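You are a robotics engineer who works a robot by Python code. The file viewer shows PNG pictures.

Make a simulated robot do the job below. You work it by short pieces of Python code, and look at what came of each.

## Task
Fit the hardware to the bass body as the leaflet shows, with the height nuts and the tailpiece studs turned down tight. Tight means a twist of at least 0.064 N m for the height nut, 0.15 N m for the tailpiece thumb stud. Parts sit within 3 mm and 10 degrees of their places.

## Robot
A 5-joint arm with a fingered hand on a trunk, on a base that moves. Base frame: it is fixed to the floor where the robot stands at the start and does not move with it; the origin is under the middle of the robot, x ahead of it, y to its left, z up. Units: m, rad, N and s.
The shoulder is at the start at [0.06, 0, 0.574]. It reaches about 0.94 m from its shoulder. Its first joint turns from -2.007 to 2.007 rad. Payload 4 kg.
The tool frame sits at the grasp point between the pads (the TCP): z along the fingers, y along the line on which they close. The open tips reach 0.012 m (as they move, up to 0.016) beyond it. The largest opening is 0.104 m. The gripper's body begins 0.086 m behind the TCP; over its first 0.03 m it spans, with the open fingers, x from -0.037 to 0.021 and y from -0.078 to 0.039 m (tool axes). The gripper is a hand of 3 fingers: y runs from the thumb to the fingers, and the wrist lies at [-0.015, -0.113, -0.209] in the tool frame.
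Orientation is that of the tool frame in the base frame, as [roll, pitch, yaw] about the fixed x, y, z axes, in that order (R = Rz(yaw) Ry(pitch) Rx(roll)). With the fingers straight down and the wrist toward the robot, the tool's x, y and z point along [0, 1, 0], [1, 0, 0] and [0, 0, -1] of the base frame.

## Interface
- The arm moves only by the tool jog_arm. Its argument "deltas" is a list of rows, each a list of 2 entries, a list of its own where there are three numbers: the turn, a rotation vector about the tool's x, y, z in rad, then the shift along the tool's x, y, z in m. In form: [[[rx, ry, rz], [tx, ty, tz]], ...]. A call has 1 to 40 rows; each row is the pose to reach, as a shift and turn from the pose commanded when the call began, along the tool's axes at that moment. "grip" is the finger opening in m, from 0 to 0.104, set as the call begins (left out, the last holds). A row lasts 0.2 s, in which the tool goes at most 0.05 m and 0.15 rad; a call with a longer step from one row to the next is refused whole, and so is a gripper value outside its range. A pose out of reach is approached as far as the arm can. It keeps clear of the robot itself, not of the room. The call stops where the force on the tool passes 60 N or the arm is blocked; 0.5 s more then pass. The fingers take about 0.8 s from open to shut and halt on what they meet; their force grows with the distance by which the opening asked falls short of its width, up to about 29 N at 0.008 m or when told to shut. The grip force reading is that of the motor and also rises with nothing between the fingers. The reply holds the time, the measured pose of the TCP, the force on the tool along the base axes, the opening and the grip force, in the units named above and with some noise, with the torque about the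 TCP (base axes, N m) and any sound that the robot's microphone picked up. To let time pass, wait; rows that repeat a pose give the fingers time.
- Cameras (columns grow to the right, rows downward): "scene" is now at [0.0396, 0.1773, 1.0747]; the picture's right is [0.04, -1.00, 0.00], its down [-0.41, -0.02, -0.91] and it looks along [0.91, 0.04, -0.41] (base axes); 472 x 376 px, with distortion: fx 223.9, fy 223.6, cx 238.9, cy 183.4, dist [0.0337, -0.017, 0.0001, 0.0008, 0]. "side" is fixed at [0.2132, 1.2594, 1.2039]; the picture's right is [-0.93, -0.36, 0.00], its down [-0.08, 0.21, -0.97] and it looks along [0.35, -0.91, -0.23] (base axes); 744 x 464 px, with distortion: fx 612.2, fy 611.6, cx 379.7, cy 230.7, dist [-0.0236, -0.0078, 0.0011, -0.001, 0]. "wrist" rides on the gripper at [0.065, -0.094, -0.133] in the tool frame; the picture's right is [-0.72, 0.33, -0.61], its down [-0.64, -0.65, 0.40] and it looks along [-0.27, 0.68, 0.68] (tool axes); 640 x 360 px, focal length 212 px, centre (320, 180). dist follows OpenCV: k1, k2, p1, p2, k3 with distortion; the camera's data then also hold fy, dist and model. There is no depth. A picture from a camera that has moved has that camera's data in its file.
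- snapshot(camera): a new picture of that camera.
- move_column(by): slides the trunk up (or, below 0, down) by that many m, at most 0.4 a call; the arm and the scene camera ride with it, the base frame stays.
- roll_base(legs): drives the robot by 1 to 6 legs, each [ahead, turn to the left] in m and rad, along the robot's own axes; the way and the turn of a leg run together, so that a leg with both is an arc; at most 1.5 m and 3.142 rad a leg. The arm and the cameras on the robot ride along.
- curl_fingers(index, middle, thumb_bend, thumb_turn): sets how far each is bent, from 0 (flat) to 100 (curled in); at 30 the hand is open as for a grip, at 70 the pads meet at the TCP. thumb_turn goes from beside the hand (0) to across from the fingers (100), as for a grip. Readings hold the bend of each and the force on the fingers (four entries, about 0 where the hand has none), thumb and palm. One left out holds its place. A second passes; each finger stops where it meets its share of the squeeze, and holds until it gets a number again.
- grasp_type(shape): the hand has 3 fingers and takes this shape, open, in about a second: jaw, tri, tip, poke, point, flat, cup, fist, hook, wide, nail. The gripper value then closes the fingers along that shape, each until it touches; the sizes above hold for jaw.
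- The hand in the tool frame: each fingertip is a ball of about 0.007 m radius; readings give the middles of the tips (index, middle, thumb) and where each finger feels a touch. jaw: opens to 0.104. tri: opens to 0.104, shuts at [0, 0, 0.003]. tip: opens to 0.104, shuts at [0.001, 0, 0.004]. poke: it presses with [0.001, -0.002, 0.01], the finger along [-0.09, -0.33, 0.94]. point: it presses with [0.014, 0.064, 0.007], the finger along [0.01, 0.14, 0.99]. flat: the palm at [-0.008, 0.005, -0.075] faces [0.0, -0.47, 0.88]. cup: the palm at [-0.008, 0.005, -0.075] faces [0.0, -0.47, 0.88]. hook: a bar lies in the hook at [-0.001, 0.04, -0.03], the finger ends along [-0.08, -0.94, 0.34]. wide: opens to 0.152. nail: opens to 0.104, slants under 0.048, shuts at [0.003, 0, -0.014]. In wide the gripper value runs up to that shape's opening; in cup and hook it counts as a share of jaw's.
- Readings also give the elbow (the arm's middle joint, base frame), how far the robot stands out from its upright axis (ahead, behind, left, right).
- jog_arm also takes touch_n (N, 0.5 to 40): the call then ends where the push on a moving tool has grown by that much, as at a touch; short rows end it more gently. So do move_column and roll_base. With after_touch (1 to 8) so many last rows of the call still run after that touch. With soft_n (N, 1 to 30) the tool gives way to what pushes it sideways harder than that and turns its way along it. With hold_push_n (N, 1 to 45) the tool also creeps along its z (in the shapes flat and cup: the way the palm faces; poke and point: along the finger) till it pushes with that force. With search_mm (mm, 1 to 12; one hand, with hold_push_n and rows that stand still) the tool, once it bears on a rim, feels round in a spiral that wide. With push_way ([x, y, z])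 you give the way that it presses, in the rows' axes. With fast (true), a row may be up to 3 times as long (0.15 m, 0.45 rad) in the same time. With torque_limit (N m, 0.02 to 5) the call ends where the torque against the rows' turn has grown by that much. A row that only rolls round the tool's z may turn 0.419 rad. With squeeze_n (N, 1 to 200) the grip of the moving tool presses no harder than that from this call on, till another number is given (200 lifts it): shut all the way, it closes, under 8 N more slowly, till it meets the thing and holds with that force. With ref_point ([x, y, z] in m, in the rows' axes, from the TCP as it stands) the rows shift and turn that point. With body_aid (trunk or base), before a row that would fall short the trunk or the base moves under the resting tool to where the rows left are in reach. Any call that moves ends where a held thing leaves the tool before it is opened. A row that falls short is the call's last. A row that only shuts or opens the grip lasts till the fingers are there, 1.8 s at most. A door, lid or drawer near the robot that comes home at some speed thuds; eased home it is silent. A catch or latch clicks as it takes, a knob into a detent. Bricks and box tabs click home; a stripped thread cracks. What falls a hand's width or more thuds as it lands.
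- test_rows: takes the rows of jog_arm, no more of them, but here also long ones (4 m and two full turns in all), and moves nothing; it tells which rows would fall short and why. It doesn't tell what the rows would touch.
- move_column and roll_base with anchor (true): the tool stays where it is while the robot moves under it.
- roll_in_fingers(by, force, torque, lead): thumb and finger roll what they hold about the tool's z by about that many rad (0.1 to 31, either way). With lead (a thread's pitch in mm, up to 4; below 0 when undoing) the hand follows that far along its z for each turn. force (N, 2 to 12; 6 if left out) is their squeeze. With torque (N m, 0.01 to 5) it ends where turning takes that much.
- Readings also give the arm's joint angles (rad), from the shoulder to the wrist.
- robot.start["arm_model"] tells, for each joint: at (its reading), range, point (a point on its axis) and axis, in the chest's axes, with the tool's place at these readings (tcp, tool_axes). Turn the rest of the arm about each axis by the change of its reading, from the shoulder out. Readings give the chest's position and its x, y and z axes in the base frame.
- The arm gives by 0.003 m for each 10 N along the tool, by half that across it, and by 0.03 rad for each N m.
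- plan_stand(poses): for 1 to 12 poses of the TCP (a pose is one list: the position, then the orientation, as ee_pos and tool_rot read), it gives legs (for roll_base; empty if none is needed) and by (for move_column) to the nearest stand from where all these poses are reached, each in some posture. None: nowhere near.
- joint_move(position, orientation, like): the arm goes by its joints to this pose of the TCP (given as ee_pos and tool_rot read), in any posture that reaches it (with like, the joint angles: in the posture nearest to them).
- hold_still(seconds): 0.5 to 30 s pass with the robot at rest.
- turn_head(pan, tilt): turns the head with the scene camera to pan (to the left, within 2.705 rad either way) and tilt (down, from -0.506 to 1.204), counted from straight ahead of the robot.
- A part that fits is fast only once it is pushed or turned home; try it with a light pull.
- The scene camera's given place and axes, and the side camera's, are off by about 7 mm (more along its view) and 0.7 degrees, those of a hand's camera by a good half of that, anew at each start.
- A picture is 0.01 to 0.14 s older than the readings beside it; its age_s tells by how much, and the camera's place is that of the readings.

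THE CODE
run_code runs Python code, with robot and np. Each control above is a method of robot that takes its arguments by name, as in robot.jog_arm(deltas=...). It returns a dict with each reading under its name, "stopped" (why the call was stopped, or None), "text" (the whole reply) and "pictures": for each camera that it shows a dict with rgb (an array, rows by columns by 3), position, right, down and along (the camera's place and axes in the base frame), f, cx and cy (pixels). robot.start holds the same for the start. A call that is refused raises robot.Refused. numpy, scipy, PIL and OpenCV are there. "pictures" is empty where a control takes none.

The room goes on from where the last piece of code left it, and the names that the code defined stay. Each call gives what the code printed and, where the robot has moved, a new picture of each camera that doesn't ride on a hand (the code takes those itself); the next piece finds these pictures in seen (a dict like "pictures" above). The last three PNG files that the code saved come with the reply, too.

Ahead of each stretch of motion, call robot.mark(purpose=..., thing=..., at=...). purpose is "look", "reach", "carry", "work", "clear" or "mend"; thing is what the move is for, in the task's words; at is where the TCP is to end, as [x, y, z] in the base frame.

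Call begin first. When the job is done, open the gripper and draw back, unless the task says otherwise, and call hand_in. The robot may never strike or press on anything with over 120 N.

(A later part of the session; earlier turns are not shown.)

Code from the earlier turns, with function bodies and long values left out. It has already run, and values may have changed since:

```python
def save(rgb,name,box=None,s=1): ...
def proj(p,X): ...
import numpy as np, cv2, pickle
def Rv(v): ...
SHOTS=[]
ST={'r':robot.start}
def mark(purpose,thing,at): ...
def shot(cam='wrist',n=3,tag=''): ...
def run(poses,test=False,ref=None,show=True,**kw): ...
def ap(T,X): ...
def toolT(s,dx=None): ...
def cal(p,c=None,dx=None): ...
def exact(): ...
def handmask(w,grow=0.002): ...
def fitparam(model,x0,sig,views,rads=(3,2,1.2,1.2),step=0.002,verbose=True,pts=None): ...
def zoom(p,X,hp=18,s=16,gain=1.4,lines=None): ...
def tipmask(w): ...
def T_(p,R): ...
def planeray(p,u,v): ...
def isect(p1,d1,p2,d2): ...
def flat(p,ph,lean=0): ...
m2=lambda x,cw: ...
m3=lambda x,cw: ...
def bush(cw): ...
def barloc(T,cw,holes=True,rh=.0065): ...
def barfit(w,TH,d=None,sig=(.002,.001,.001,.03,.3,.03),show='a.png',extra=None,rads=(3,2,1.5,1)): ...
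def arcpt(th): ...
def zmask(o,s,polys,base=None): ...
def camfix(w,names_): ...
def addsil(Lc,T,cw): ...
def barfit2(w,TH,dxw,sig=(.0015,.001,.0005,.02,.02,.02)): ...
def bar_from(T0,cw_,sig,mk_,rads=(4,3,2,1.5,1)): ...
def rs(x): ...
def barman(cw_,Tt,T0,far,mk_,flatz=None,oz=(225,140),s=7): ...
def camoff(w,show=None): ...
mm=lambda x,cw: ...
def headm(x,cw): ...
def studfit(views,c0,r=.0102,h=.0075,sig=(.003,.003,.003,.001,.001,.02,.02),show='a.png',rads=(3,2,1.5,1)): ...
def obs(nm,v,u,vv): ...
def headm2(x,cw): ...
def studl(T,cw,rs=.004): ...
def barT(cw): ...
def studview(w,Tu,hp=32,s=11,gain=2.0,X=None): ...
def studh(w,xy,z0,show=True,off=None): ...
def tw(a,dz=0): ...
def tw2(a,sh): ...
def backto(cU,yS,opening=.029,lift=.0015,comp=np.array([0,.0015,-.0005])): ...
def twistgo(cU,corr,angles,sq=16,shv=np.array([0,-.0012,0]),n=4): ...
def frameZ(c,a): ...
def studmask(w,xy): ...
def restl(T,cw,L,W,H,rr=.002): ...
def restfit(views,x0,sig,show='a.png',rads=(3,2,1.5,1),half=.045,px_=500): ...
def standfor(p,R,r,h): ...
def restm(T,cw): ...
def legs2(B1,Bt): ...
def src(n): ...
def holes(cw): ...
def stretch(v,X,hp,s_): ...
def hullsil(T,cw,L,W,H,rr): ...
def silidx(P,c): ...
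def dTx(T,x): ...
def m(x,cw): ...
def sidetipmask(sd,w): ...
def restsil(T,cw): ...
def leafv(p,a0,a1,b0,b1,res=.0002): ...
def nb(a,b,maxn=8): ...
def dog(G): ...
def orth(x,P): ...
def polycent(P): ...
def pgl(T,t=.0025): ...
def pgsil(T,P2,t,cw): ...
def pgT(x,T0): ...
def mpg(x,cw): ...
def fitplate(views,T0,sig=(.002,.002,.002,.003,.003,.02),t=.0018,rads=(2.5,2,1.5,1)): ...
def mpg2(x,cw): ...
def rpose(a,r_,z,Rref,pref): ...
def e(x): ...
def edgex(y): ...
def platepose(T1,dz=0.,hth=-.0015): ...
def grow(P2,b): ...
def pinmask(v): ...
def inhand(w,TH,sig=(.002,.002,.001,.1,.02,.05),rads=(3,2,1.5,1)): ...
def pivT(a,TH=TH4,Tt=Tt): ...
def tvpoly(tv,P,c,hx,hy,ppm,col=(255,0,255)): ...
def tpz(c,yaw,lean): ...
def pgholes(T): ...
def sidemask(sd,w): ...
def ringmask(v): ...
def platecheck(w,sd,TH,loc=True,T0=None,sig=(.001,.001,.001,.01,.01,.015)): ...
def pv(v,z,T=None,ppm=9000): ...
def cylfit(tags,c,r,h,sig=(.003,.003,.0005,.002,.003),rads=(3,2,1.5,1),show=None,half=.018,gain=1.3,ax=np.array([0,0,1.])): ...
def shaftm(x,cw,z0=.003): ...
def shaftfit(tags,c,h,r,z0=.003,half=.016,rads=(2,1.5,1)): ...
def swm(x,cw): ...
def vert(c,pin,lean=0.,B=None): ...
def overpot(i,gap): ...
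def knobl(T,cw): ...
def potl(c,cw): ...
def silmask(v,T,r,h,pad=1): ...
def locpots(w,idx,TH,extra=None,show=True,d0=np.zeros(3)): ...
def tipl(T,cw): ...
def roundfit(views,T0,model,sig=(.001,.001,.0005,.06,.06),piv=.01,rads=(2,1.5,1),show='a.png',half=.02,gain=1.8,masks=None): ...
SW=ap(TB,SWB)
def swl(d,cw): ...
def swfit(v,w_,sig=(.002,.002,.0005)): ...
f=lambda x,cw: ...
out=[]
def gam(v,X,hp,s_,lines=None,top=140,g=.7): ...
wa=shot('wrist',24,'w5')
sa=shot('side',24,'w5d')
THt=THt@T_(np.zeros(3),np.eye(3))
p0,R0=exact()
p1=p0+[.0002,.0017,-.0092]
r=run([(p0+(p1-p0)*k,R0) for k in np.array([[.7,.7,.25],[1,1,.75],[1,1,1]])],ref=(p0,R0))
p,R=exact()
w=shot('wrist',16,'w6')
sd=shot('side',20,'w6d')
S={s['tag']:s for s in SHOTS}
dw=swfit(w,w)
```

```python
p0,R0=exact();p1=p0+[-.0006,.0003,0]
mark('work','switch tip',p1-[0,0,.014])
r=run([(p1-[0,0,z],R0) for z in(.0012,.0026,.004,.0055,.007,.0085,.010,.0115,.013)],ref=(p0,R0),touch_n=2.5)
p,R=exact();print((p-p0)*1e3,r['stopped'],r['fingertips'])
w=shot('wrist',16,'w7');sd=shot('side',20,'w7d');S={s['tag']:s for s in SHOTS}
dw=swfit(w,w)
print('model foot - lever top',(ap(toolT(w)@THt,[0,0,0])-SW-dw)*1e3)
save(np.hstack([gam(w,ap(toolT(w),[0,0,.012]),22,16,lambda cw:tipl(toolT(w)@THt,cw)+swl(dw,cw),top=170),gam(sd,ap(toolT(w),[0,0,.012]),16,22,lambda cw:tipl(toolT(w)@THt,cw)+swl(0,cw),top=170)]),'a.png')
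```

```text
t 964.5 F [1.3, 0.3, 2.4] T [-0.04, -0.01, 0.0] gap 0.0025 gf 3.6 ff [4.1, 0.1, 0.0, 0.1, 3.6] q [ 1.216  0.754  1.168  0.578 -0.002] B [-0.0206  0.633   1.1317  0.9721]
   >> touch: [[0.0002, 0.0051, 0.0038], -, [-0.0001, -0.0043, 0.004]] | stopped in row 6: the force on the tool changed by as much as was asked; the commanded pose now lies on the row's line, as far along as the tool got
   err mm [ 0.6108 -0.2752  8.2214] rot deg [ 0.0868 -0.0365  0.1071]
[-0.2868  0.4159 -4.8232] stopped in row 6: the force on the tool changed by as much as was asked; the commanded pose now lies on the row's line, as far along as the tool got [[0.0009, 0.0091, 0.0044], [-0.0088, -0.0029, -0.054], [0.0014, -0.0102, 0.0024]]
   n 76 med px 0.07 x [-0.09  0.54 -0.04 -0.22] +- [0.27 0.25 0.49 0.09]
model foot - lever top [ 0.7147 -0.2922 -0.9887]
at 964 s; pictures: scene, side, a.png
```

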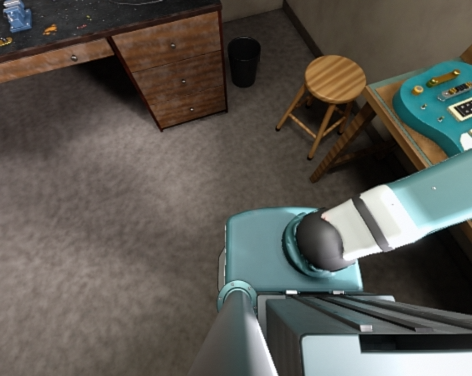

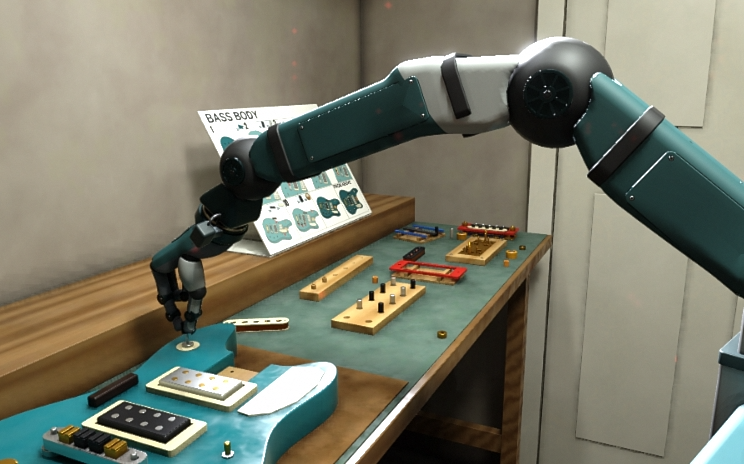

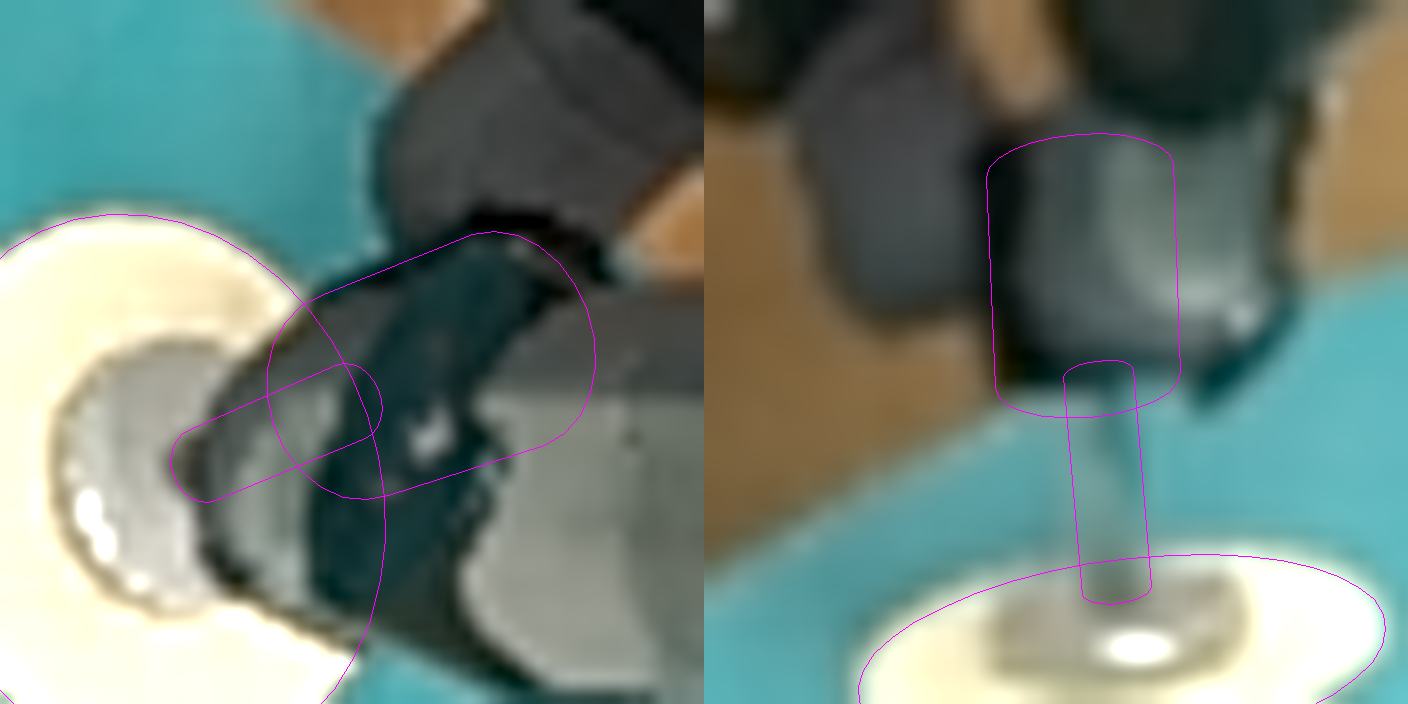

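```python
p0,R0=exact();THt[:3,3]+=[.0002,.0004,-.0012]
p1=p0+[-.0016,-.0001,0]
r=run([(p0+[-.0006,0,.0022],R0),(p1+[0,0,.0022],R0)],ref=(p0,R0))
p,R=exact();print((p-p0)*1e3)
w=shot('wrist',16,'w8');sd=shot('side',20,'w8d');S={s['tag']:s for s in SHOTS}
dw=swfit(w,w)
print('model foot - lever top',(ap(toolT(w)@THt,[0,0,0])-SW-dw)*1e3)
save(np.hstack([gam(w,ap(toolT(w),[0,0,.012]),22,16,lambda cw:tipl(toolT(w)@THt,cw)+swl(dw,cw),top=170),gam(sd,ap(toolT(w),[0,0,.012]),16,22,lambda cw:tipl(toolT(w)@THt,cw)+swl(0,cw),top=170)]),'a.png')
save(np.hstack([gam(w,ap(toolT(w),[0,0,.012]),22,16,None,top=170),gam(sd,ap(toolT(w),[0,0,.012]),16,22,None,top=170)]),'b.png')
```

```text
t 965.1 F [0.3, 0.0, 0.0] T [-0.01, 0.03, -0.02] gap 0.0025 gf 3.2 ff [3.1, 0.0, 0.1, 0.0, 3.0] q [1.216 0.744 1.178 0.578 0.   ] B [-0.0205  0.6329  1.1316  0.972 ]
   >> touch: [[-0.0001, 0.0061, 0.0041], -, [-0.0006, -0.0042, 0.0038]]
   err mm [-0.8024  1.4089 -0.3555] rot deg [-0.0149 -0.0408  0.0379]
[-1.9929  1.0564  1.8894]
   n 77 med px 0.08 x [ 0.16  0.93 -0.04 -0.23] +- [0.27 0.25 0.49 0.09]
model foot - lever top [-1.1152  0.5341  2.1033]
at 965 s; pictures: scene, side, a.png, b.png
```

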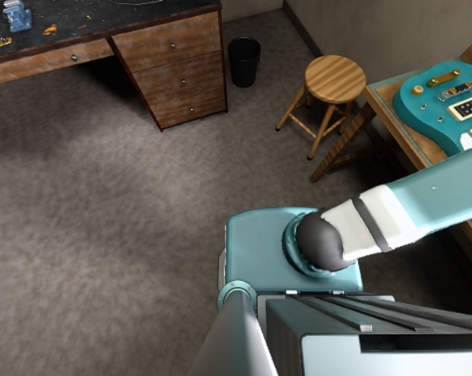

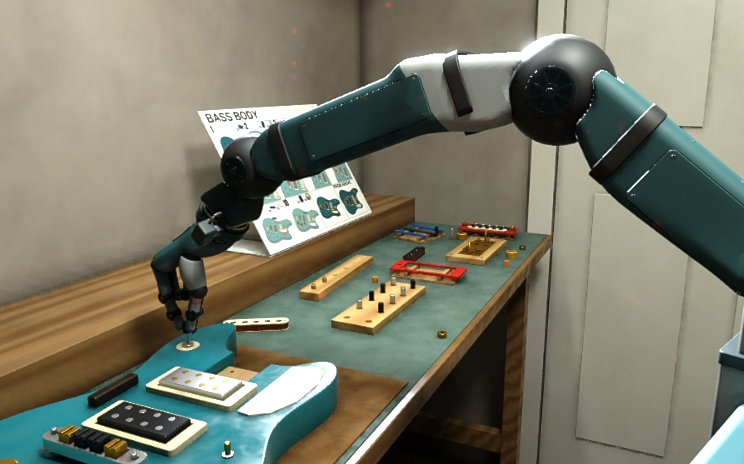

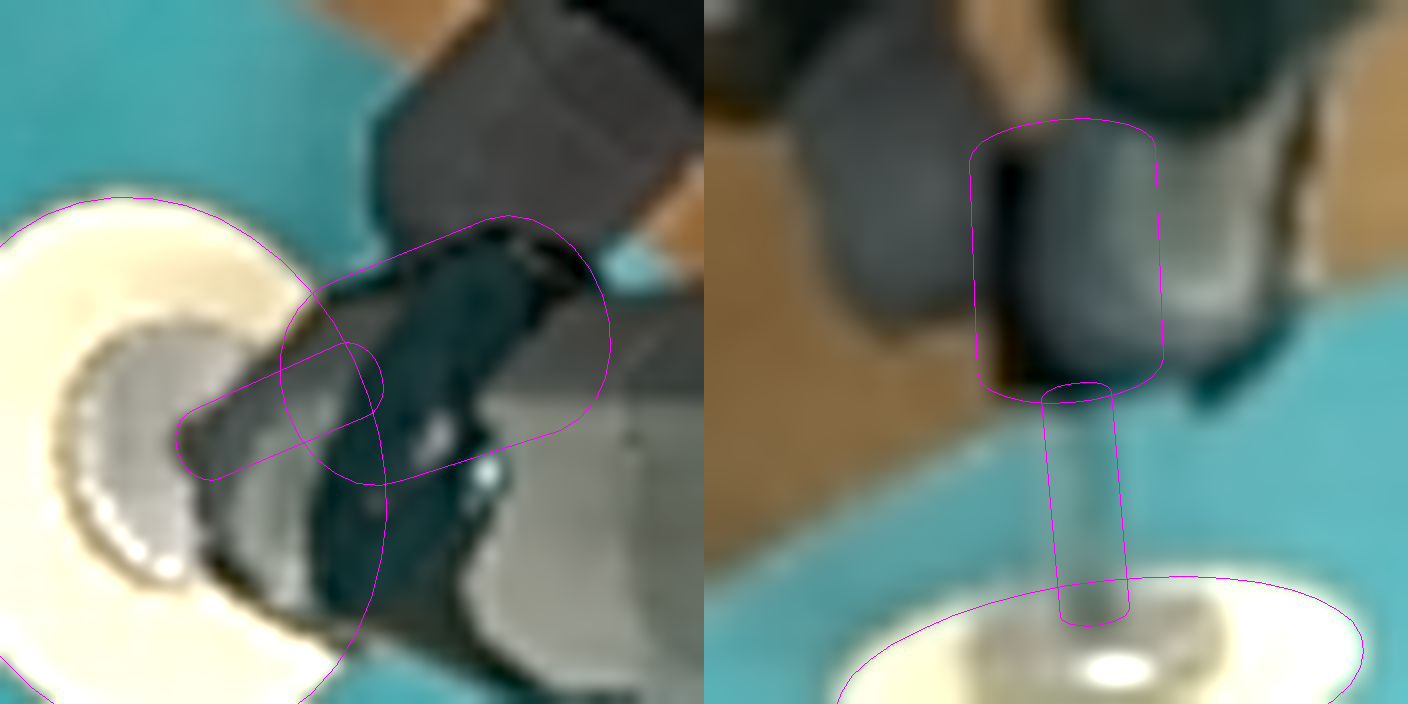

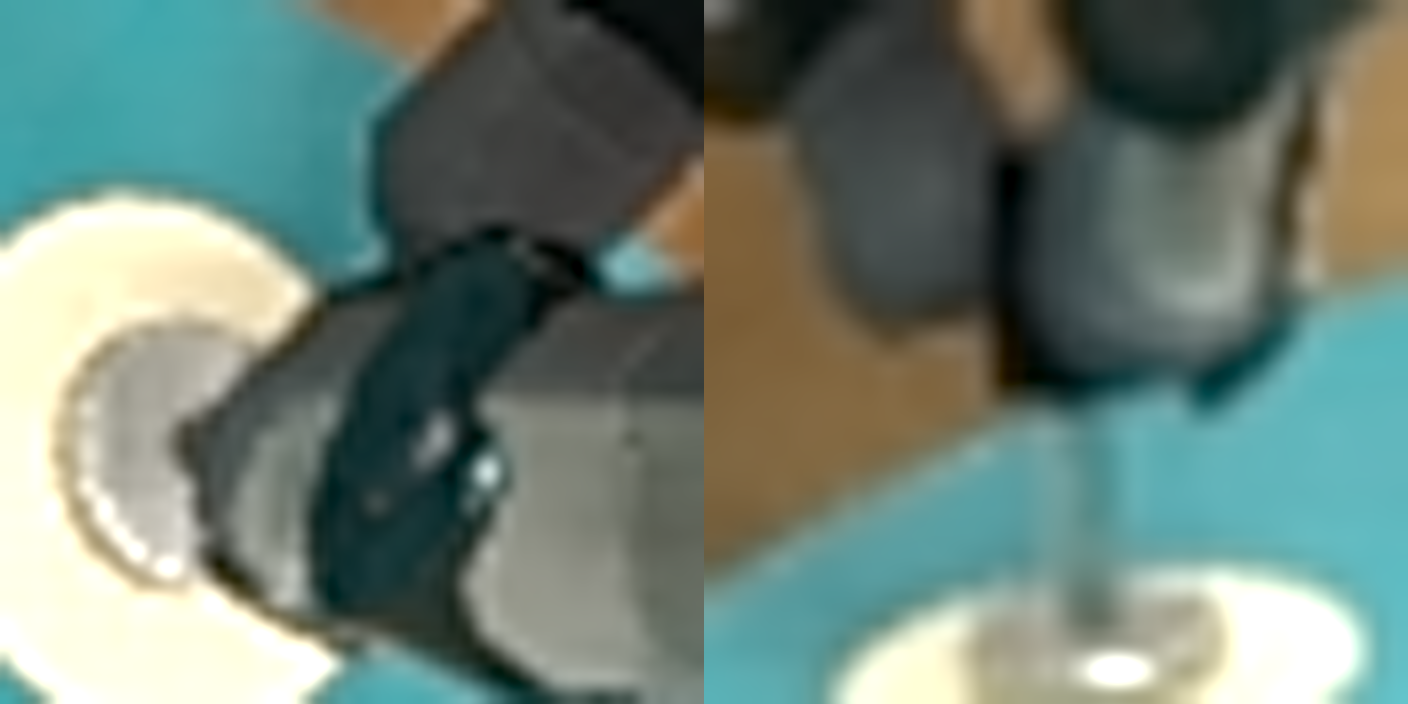

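```python
r=ST['r']
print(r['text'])
for n in ['upd','mark','shot','run','go','jgo','grip','sinkgrip','vert','keepR','swfit','tipl','swl','overpot','locpots']:
    try:
        print(src(n))
    except Exception as e:
        print(n,'ERR',e)
```

```text
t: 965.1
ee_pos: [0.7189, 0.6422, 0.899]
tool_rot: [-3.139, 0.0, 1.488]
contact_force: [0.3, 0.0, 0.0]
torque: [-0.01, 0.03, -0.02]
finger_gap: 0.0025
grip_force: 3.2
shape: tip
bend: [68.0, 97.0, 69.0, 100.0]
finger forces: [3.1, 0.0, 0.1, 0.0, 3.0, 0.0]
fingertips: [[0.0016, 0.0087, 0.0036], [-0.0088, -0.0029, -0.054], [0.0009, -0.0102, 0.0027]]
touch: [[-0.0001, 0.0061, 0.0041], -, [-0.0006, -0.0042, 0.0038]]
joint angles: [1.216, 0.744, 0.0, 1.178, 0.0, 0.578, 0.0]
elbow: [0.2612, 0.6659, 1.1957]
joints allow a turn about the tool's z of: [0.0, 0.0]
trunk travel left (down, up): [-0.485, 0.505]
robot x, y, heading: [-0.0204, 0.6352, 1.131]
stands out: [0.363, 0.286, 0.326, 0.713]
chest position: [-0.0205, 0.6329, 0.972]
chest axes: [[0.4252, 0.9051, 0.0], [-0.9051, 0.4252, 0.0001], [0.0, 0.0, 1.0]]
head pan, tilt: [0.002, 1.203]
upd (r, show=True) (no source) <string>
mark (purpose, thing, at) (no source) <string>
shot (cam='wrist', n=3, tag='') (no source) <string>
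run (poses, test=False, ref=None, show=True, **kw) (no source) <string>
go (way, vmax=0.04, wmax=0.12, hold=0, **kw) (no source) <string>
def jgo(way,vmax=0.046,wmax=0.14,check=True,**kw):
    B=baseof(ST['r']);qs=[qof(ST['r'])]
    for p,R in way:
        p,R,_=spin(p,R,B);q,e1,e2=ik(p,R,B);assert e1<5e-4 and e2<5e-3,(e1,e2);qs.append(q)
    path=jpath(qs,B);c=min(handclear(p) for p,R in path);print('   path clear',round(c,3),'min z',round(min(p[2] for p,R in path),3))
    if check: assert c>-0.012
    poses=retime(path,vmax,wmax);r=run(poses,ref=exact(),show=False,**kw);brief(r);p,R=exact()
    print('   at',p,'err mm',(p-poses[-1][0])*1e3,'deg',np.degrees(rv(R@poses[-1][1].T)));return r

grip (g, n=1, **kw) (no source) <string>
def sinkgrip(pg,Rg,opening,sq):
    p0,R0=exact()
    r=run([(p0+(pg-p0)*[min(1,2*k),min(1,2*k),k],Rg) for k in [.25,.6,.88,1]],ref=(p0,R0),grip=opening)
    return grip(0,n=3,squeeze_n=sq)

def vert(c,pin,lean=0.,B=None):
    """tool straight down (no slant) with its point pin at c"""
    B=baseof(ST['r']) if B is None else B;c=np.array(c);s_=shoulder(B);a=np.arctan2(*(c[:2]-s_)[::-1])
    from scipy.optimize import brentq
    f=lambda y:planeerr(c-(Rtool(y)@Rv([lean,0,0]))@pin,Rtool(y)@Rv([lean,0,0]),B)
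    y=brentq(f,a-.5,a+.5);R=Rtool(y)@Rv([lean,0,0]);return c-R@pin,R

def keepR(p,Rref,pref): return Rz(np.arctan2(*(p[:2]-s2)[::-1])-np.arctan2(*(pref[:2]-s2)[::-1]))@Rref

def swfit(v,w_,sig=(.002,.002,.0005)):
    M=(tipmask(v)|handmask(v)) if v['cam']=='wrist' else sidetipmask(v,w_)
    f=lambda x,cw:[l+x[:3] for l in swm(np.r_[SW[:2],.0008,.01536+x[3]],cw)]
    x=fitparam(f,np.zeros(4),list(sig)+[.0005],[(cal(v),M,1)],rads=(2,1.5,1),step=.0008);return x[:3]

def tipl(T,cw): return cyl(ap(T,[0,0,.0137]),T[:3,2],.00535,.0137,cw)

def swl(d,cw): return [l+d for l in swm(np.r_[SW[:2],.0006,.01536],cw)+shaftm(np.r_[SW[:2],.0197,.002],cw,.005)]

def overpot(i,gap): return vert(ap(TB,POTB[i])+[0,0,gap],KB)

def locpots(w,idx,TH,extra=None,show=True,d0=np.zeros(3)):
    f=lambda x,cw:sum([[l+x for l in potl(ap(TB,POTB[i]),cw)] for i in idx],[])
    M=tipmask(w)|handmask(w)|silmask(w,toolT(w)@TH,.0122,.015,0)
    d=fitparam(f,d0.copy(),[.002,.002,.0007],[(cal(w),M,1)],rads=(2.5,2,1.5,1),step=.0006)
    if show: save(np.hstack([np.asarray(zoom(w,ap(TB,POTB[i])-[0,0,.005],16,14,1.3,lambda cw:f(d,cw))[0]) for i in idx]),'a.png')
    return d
at 965 s; pictures: none, as the robot has not moved
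```

```python
import inspect
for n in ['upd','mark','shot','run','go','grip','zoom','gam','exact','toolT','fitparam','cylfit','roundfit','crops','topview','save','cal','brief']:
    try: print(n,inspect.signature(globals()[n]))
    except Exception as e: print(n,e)
w=shot('wrist',4,'w9');sd=shot('side',4,'w9d')
print(exact()); print(SW,THt)
Tt=toolT(w)@THt
print('foot',Tt[:3,3],'axis',Tt[:3,2], (Tt[:3,3]-SW)*1e3)
a=zoom(w,SW+[0,0,.003],40,16,1.0,lambda cw:[])
print(type(a),len(a))
a=np.asarray(a[0]);b=np.asarray(zoom(sd,SW+[0,0,.003],20,32,1.0,lambda cw:[])[0])
print(a.shape,b.shape)
save(a,'a.png');save(b,'b.png')
```

```text
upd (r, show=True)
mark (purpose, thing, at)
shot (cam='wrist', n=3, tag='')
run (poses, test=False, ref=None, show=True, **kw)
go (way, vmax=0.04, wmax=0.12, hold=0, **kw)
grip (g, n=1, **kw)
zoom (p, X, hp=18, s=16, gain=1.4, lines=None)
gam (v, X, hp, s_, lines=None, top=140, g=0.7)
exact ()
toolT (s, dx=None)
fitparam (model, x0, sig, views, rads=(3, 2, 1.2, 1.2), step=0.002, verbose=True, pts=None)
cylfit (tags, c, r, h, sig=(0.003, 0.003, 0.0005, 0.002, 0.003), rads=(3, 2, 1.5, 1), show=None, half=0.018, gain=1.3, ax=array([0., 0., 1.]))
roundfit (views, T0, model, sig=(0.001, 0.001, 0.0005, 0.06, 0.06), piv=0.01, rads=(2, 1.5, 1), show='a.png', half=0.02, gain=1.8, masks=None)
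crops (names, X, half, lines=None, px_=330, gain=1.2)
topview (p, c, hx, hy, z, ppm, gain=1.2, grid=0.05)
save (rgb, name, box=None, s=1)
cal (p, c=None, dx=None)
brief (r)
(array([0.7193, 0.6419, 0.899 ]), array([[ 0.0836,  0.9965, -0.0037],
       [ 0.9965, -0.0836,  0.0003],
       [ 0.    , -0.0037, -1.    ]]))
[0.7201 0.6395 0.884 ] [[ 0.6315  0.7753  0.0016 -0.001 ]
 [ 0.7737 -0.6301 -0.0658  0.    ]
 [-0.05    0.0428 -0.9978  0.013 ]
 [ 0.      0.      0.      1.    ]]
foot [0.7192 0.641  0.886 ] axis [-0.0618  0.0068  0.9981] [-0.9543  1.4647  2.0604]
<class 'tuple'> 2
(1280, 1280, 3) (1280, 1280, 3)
at 965 s; pictures: a.png, b.png
```

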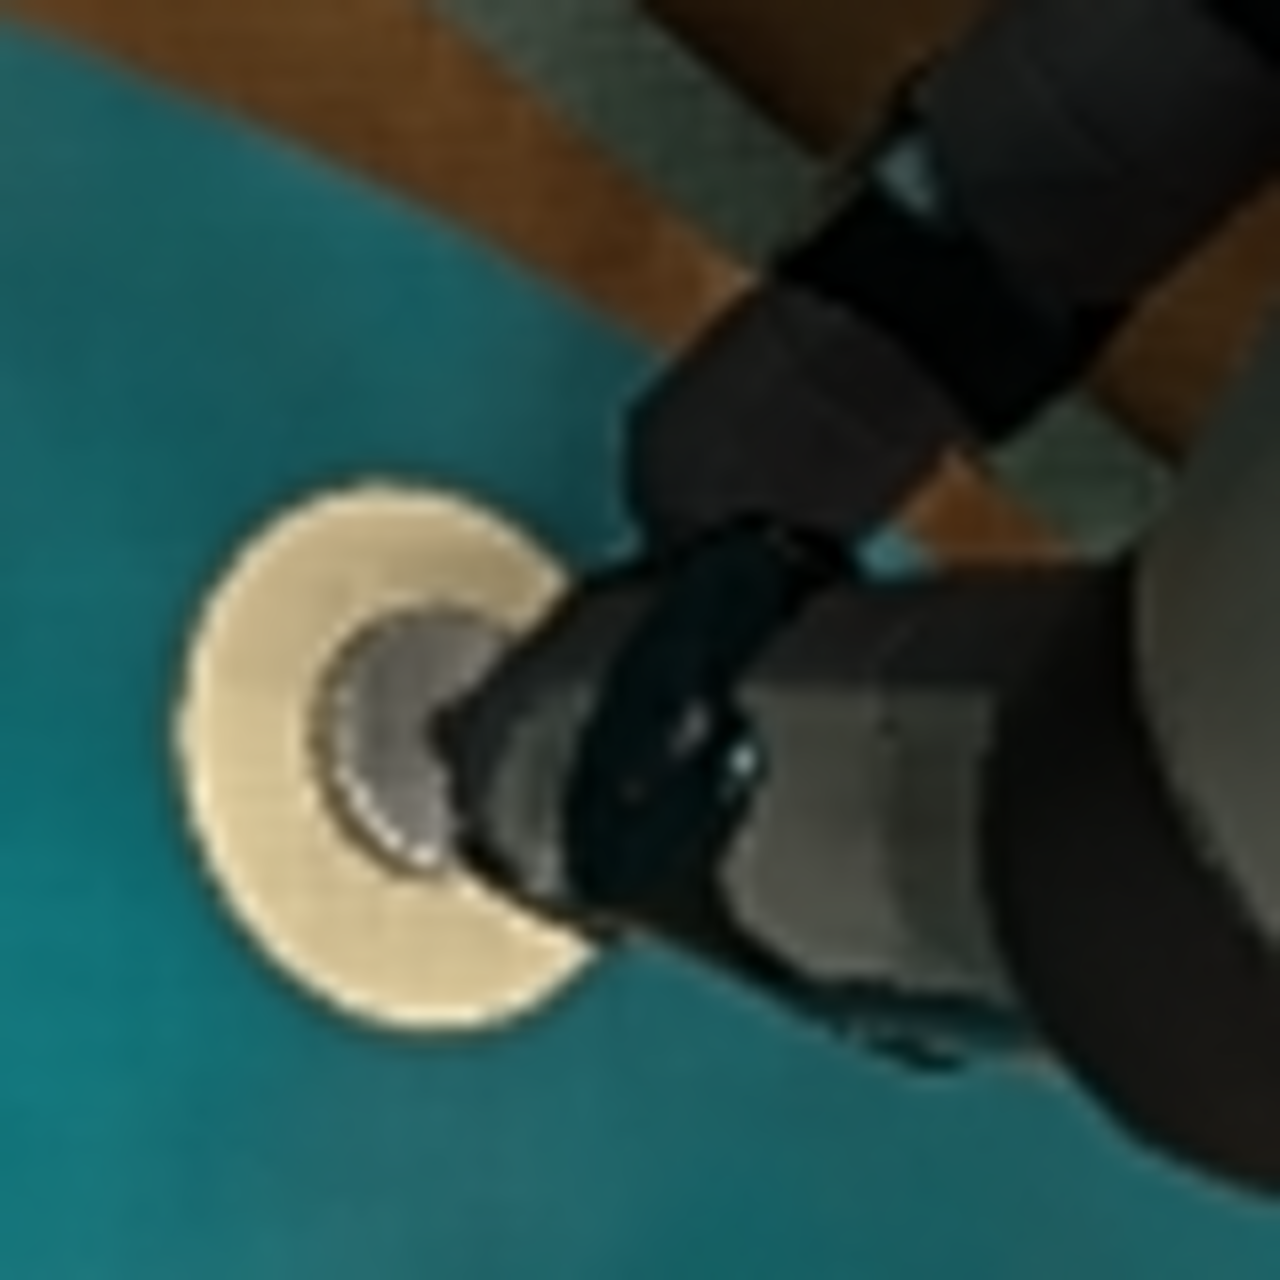

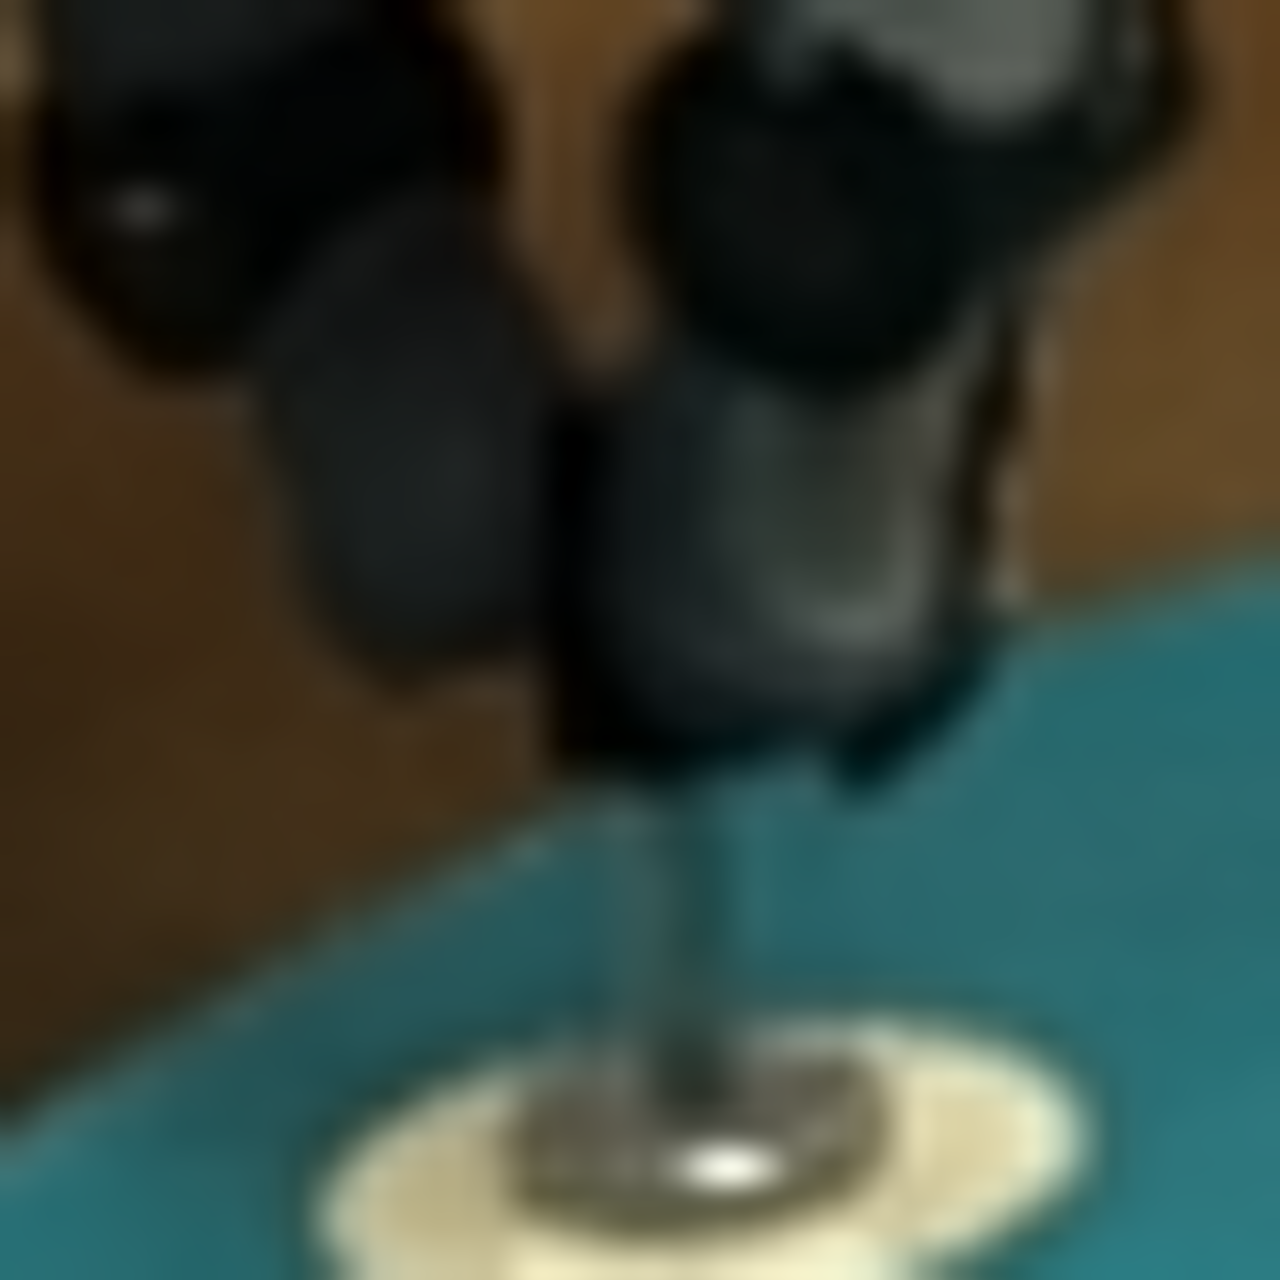

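```python
dw=swfit(w,w);ds=swfit(sd,w)
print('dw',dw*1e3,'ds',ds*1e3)
print(src('gam'))
A=gam(w,SW+[0,0,.003],30,18,lambda cw:swl(dw,cw)+tipl(Tt,cw),top=160)
Bq=gam(sd,SW+[0,0,.003],15,36,lambda cw:swl(ds,cw)+tipl(Tt+np.pad((ds-dw)[:,None],((0,1),(3,0))),cw),top=160)
save(np.asarray(A),'a.png');save(np.asarray(Bq),'b.png')
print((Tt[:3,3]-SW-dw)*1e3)
```

```text
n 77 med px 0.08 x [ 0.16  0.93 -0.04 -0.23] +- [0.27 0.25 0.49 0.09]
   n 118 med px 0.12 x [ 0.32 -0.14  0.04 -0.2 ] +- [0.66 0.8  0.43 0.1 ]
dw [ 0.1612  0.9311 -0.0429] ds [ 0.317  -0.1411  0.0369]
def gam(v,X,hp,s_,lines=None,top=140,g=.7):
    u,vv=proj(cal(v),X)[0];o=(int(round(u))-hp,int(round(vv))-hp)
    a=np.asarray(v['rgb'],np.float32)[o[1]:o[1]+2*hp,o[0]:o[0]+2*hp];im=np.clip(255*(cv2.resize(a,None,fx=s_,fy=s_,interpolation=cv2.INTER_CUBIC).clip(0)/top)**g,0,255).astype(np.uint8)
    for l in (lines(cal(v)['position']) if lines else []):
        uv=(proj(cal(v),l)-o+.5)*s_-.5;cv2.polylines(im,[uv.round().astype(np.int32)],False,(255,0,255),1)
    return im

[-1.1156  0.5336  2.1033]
at 965 s; pictures: a.png, b.png
```

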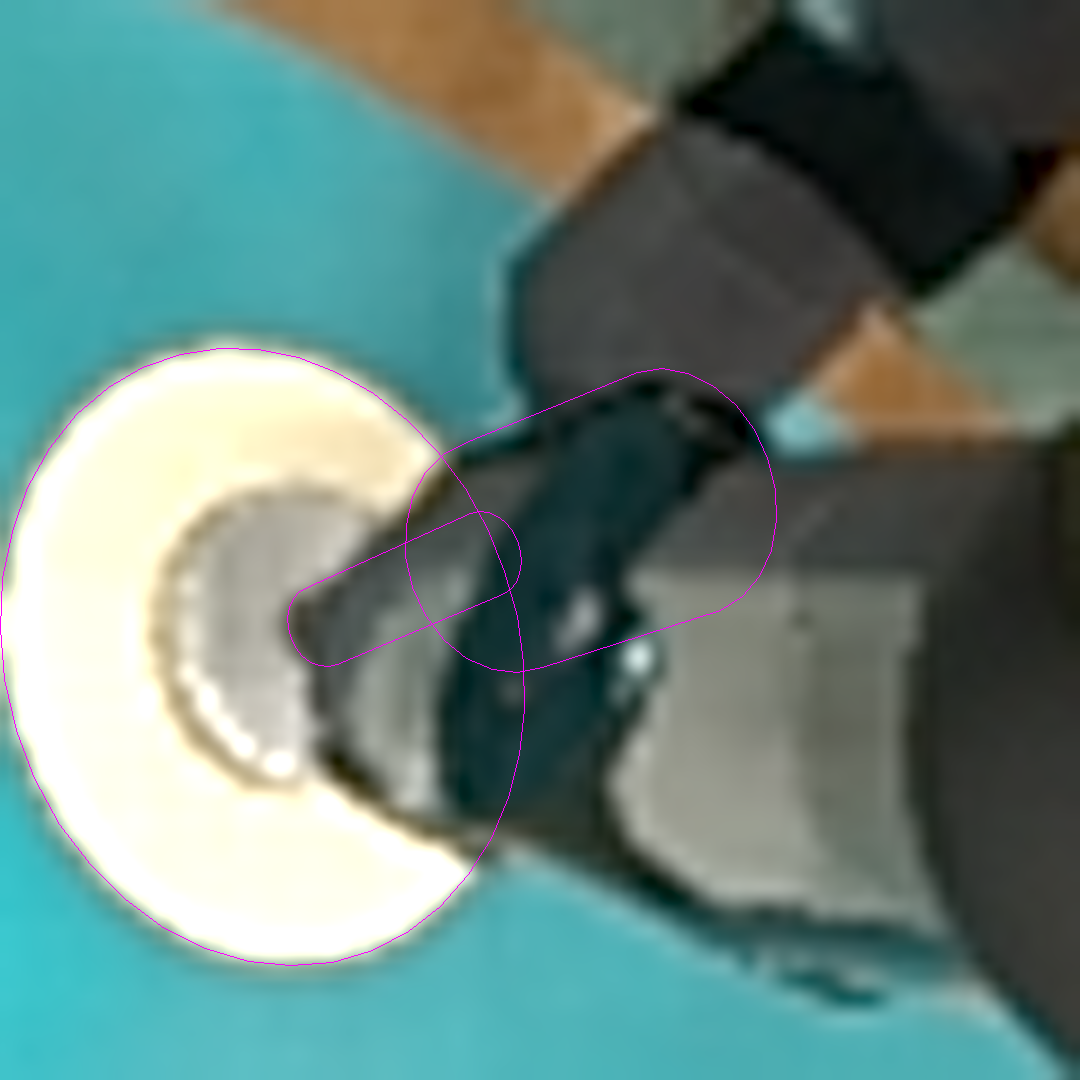

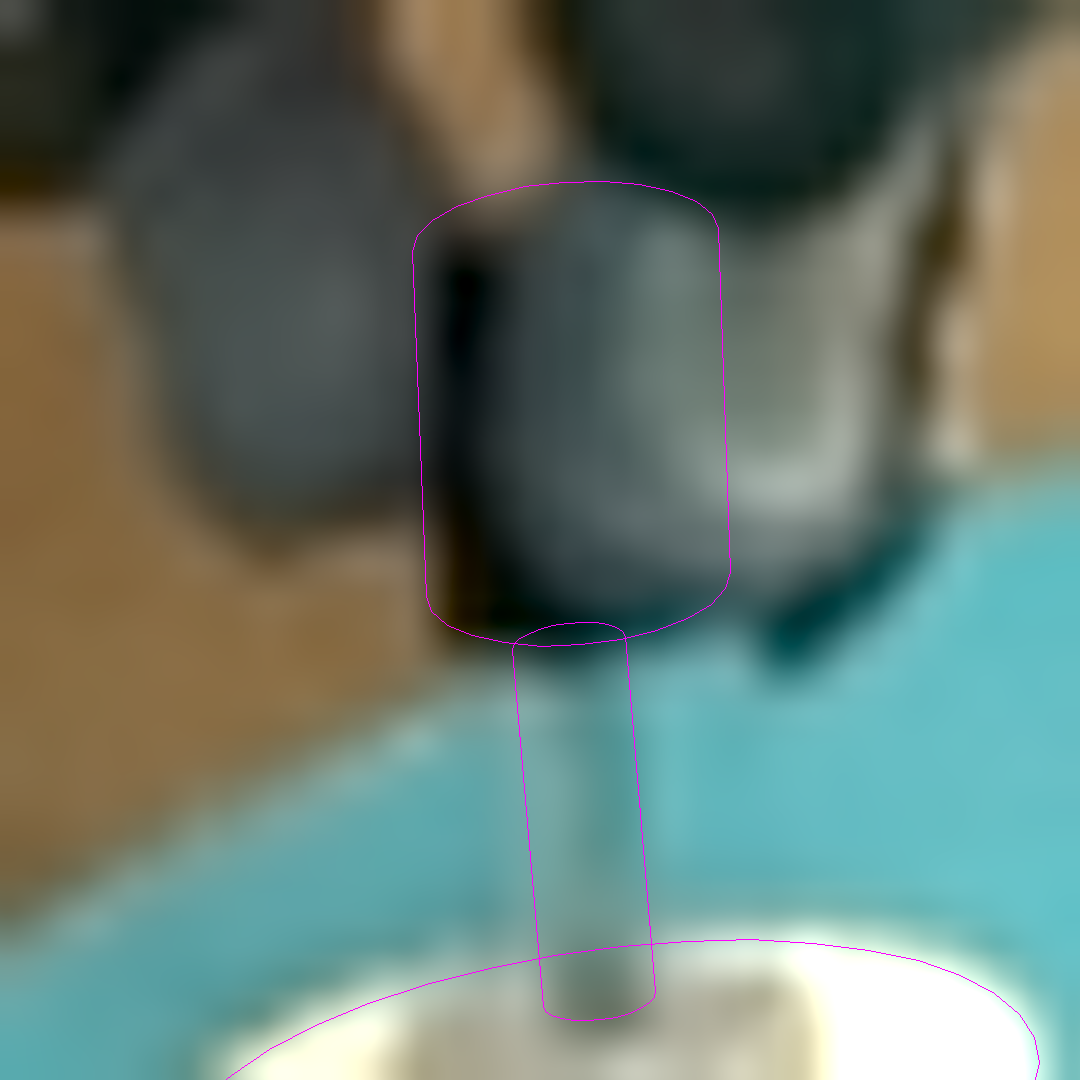

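```python
p0,R0=exact()
pe=p0+np.array([.0003,.0004,-.0075])
mark('carry','switch tip',pe)
poses=[(p0+np.array([.0003*min(1,k/2),.0004*min(1,k/2),-.0075*k/10]),R0) for k in range(1,11)]
r=run(poses,ref=(p0,R0),touch_n=2.0,show=False)
print(r['text'])
p,R=exact();print((p-p0)*1e3)
w=shot('wrist',4,'w10');sd=shot('side',4,'w10d')
Tt=toolT(w)@THt
dw=swfit(w,w);ds=swfit(sd,w)
A=gam(w,SW+[0,0,.003],30,16,lambda cw:swl(dw,cw)+tipl(Tt,cw),top=160)
Bq=gam(sd,SW+[0,0,.003],15,32,lambda cw:swl(ds,cw)+tipl(Tt+np.pad((ds-dw)[:,None],((0,1),(3,0))),cw),top=160)
save(np.hstack([A,Bq]),'a.png')
print((Tt[:3,3]-SW-dw)*1e3)
```

```text
t: 967.2
ee_pos: [0.7196, 0.642, 0.8966]
tool_rot: [-3.139, 0.0, 1.488]
contact_force: [0.3, 0.2, 1.0]
torque: [0.02, -0.03, 0.0]
finger_gap: 0.003
grip_force: 2.8
shape: tip
bend: [68.0, 97.0, 69.0, 100.0]
finger forces: [3.9, 0.0, 0.0, 0.1, 3.3, 0.0]
fingertips: [[0.0016, 0.0087, 0.0036], [-0.0088, -0.0029, -0.054], [0.0009, -0.0102, 0.0027]]
touch: [[-0.0009, 0.0061, 0.0037], -, [-0.0006, -0.004, 0.0045]]
joint angles: [1.216, 0.747, 0.0, 1.182, 0.0, 0.571, 0.0]
elbow: [0.2628, 0.6643, 1.1992]
joints allow a turn about the tool's z of: [0.0, 0.0]
trunk travel left (down, up): [-0.485, 0.505]
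robot x, y, heading: [-0.0204, 0.6352, 1.131]
stands out: [0.363, 0.286, 0.326, 0.714]
chest position: [-0.0205, 0.6329, 0.972]
chest axes: [[0.4252, 0.9051, 0.0], [-0.9051, 0.4252, 0.0001], [0.0001, 0.0, 1.0]]
head pan, tilt: [0.002, 1.203]
stopped in row 8: the force on the tool changed by as much as was asked; the commanded pose now lies on the row's line, as far along as the tool got
[ 0.4573  0.0714 -3.0504]
   n 74 med px 0.05 x [ 0.54  0.55 -0.01 -0.15] +- [0.28 0.26 0.49 0.09]
   n 117 med px 0.12 x [ 0.28 -0.13  0.03 -0.2 ] +- [0.66 0.8  0.43 0.1 ]
[-1.0338  0.99   -0.9779]
at 967 s; pictures: scene, side, a.png
```

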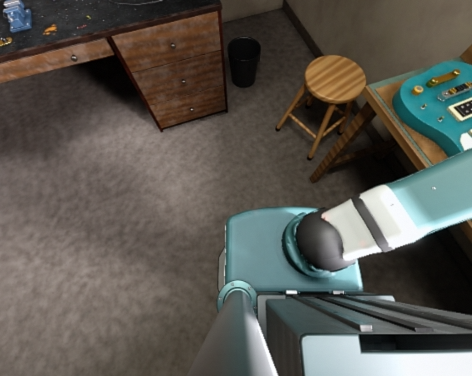

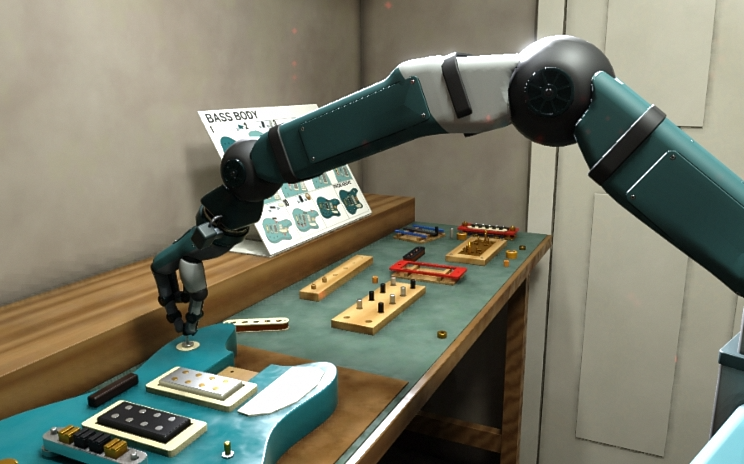

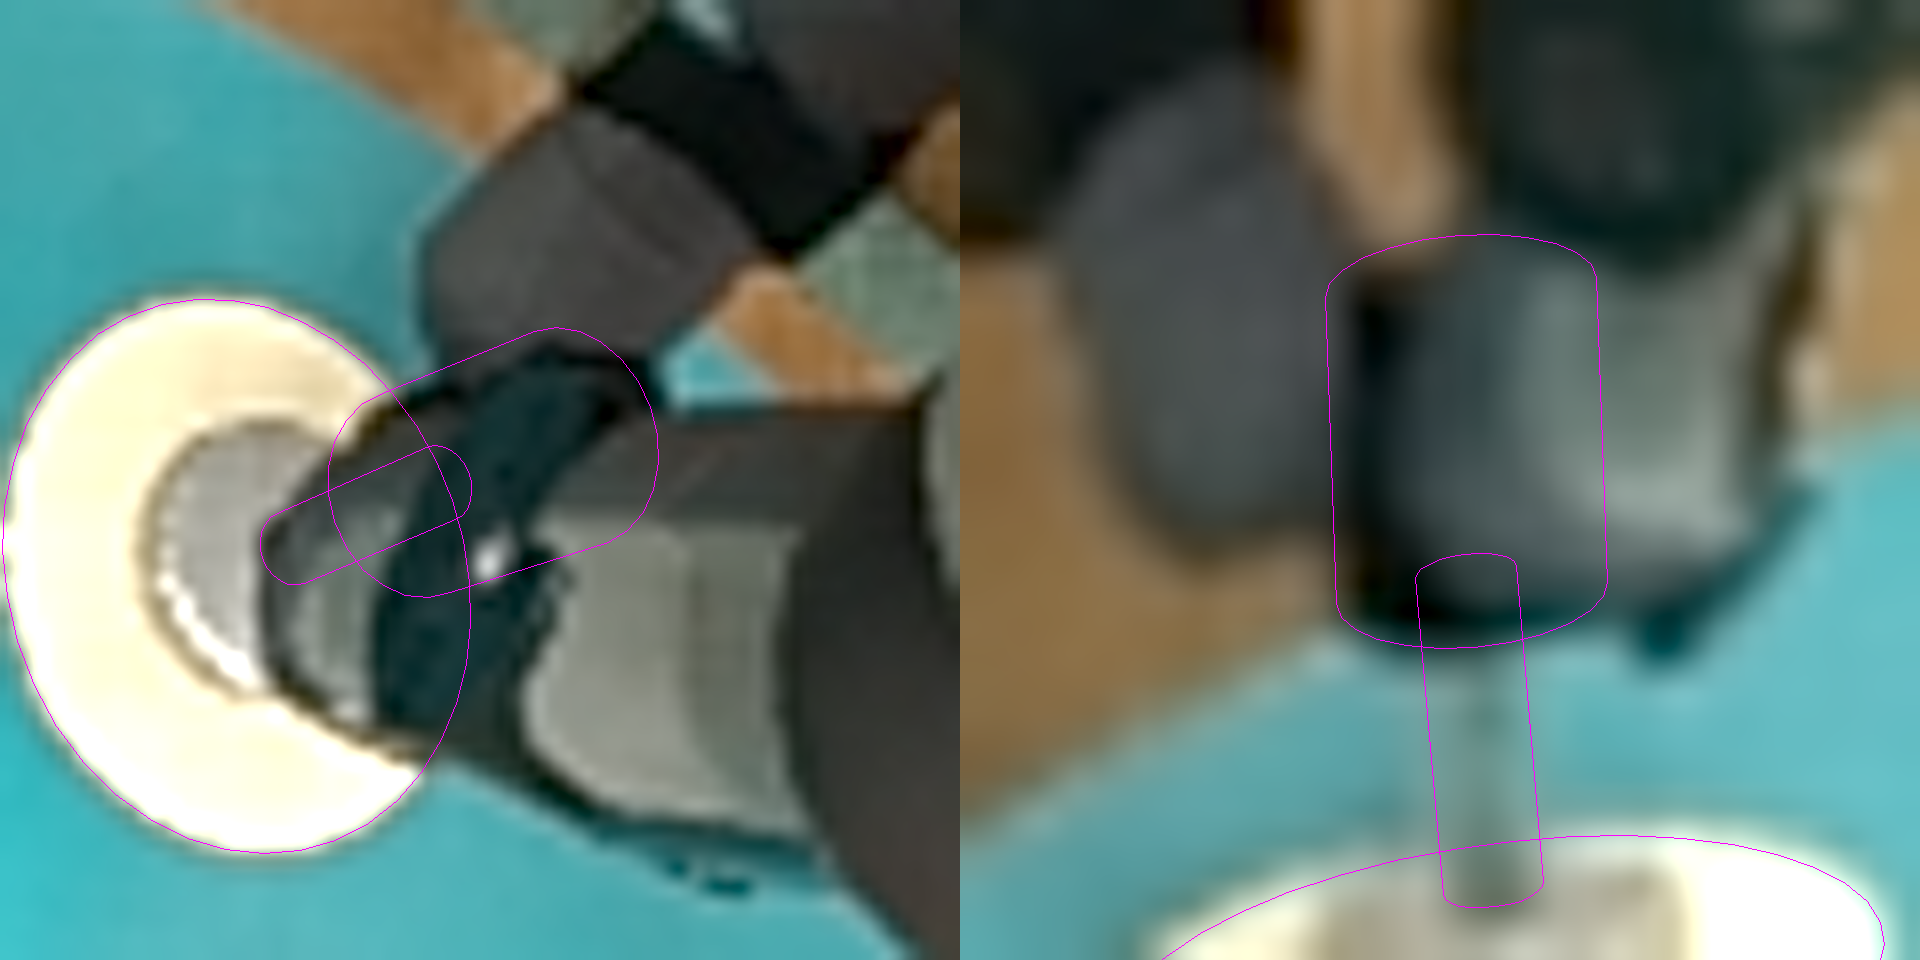

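```python
p0,R0=exact()
mark('work','switch tip',p0+[0,0,-.011])
poses=[(p0,R0)]*2+[(p0+np.array([0,0,-.001*k]),R0) for k in range(1,9)]
r=run(poses,ref=(p0,R0),touch_n=7.0,grip=0,squeeze_n=14,show=False)
print(r['text'])
p,R=exact();print((p-p0)*1e3)
def swlook(tag):
    global w,sd,Tt,dw,ds
    w=shot('wrist',4,tag);sd=shot('side',4,tag+'d')
    Tt=toolT(w)@THt
    dw=swfit(w,w);ds=swfit(sd,w)
    A=gam(w,SW+[0,0,.0],30,16,lambda cw:swl(dw,cw)+tipl(Tt,cw),top=160)
    Bq=gam(sd,SW+[0,0,.0],15,32,lambda cw:swl(ds,cw)+tipl(Tt+np.pad((ds-dw)[:,None],((0,1),(3,0))),cw),top=160)
    save(np.hstack([A,Bq]),'a.png')
    print((Tt[:3,3]-SW-dw)*1e3)
swlook('w11')
```

```text
t: 969.6
ee_pos: [0.7205, 0.6423, 0.8938]
tool_rot: [-3.139, 0.0, 1.488]
contact_force: [0.6, 2.1, 1.4]
torque: [0.01, 0.0, -0.01]
finger_gap: 0.0016
grip_force: 13.8
shape: tip
bend: [70.0, 100.0, 71.0, 100.0]
finger forces: [12.1, 0.1, 0.1, 0.0, 9.8, 0.0]
fingertips: [[0.0018, 0.0045, 0.002], [-0.0088, -0.0022, -0.0586], [0.0035, -0.0041, 0.0011]]
touch: [[-0.0026, 0.0063, 0.0106], -, [-0.0028, -0.0043, 0.0082]]
joint angles: [1.215, 0.75, 0.0, 1.183, 0.0, 0.565, 0.0]
elbow: [0.2628, 0.6643, 1.1992]
joints allow a turn about the tool's z of: [0.0, 0.0]
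trunk travel left (down, up): [-0.485, 0.505]
robot x, y, heading: [-0.0204, 0.6352, 1.131]
stands out: [0.364, 0.286, 0.326, 0.713]
chest position: [-0.0205, 0.6332, 0.972]
chest axes: [[0.4252, 0.9051, -0.0002], [-0.9051, 0.4252, 0.0], [0.0001, 0.0002, 1.0]]
head pan, tilt: [0.002, 1.203]
stopped in row 9: the force on the tool changed by as much as was asked; the commanded pose now lies on the row's line, as far along as the tool got
[ 0.6573  0.4589 -2.0046]
   n 67 med px 0.07 x [ 0.86 -0.1   0.02 -0.15] +- [0.29 0.27 0.49 0.11]
   n 118 med px 0.13 x [ 0.32 -0.11  0.03 -0.2 ] +- [0.66 0.8  0.43 0.1 ]
[-0.6949  2.107  -3.0135]
at 970 s; pictures: scene, side, a.png
```

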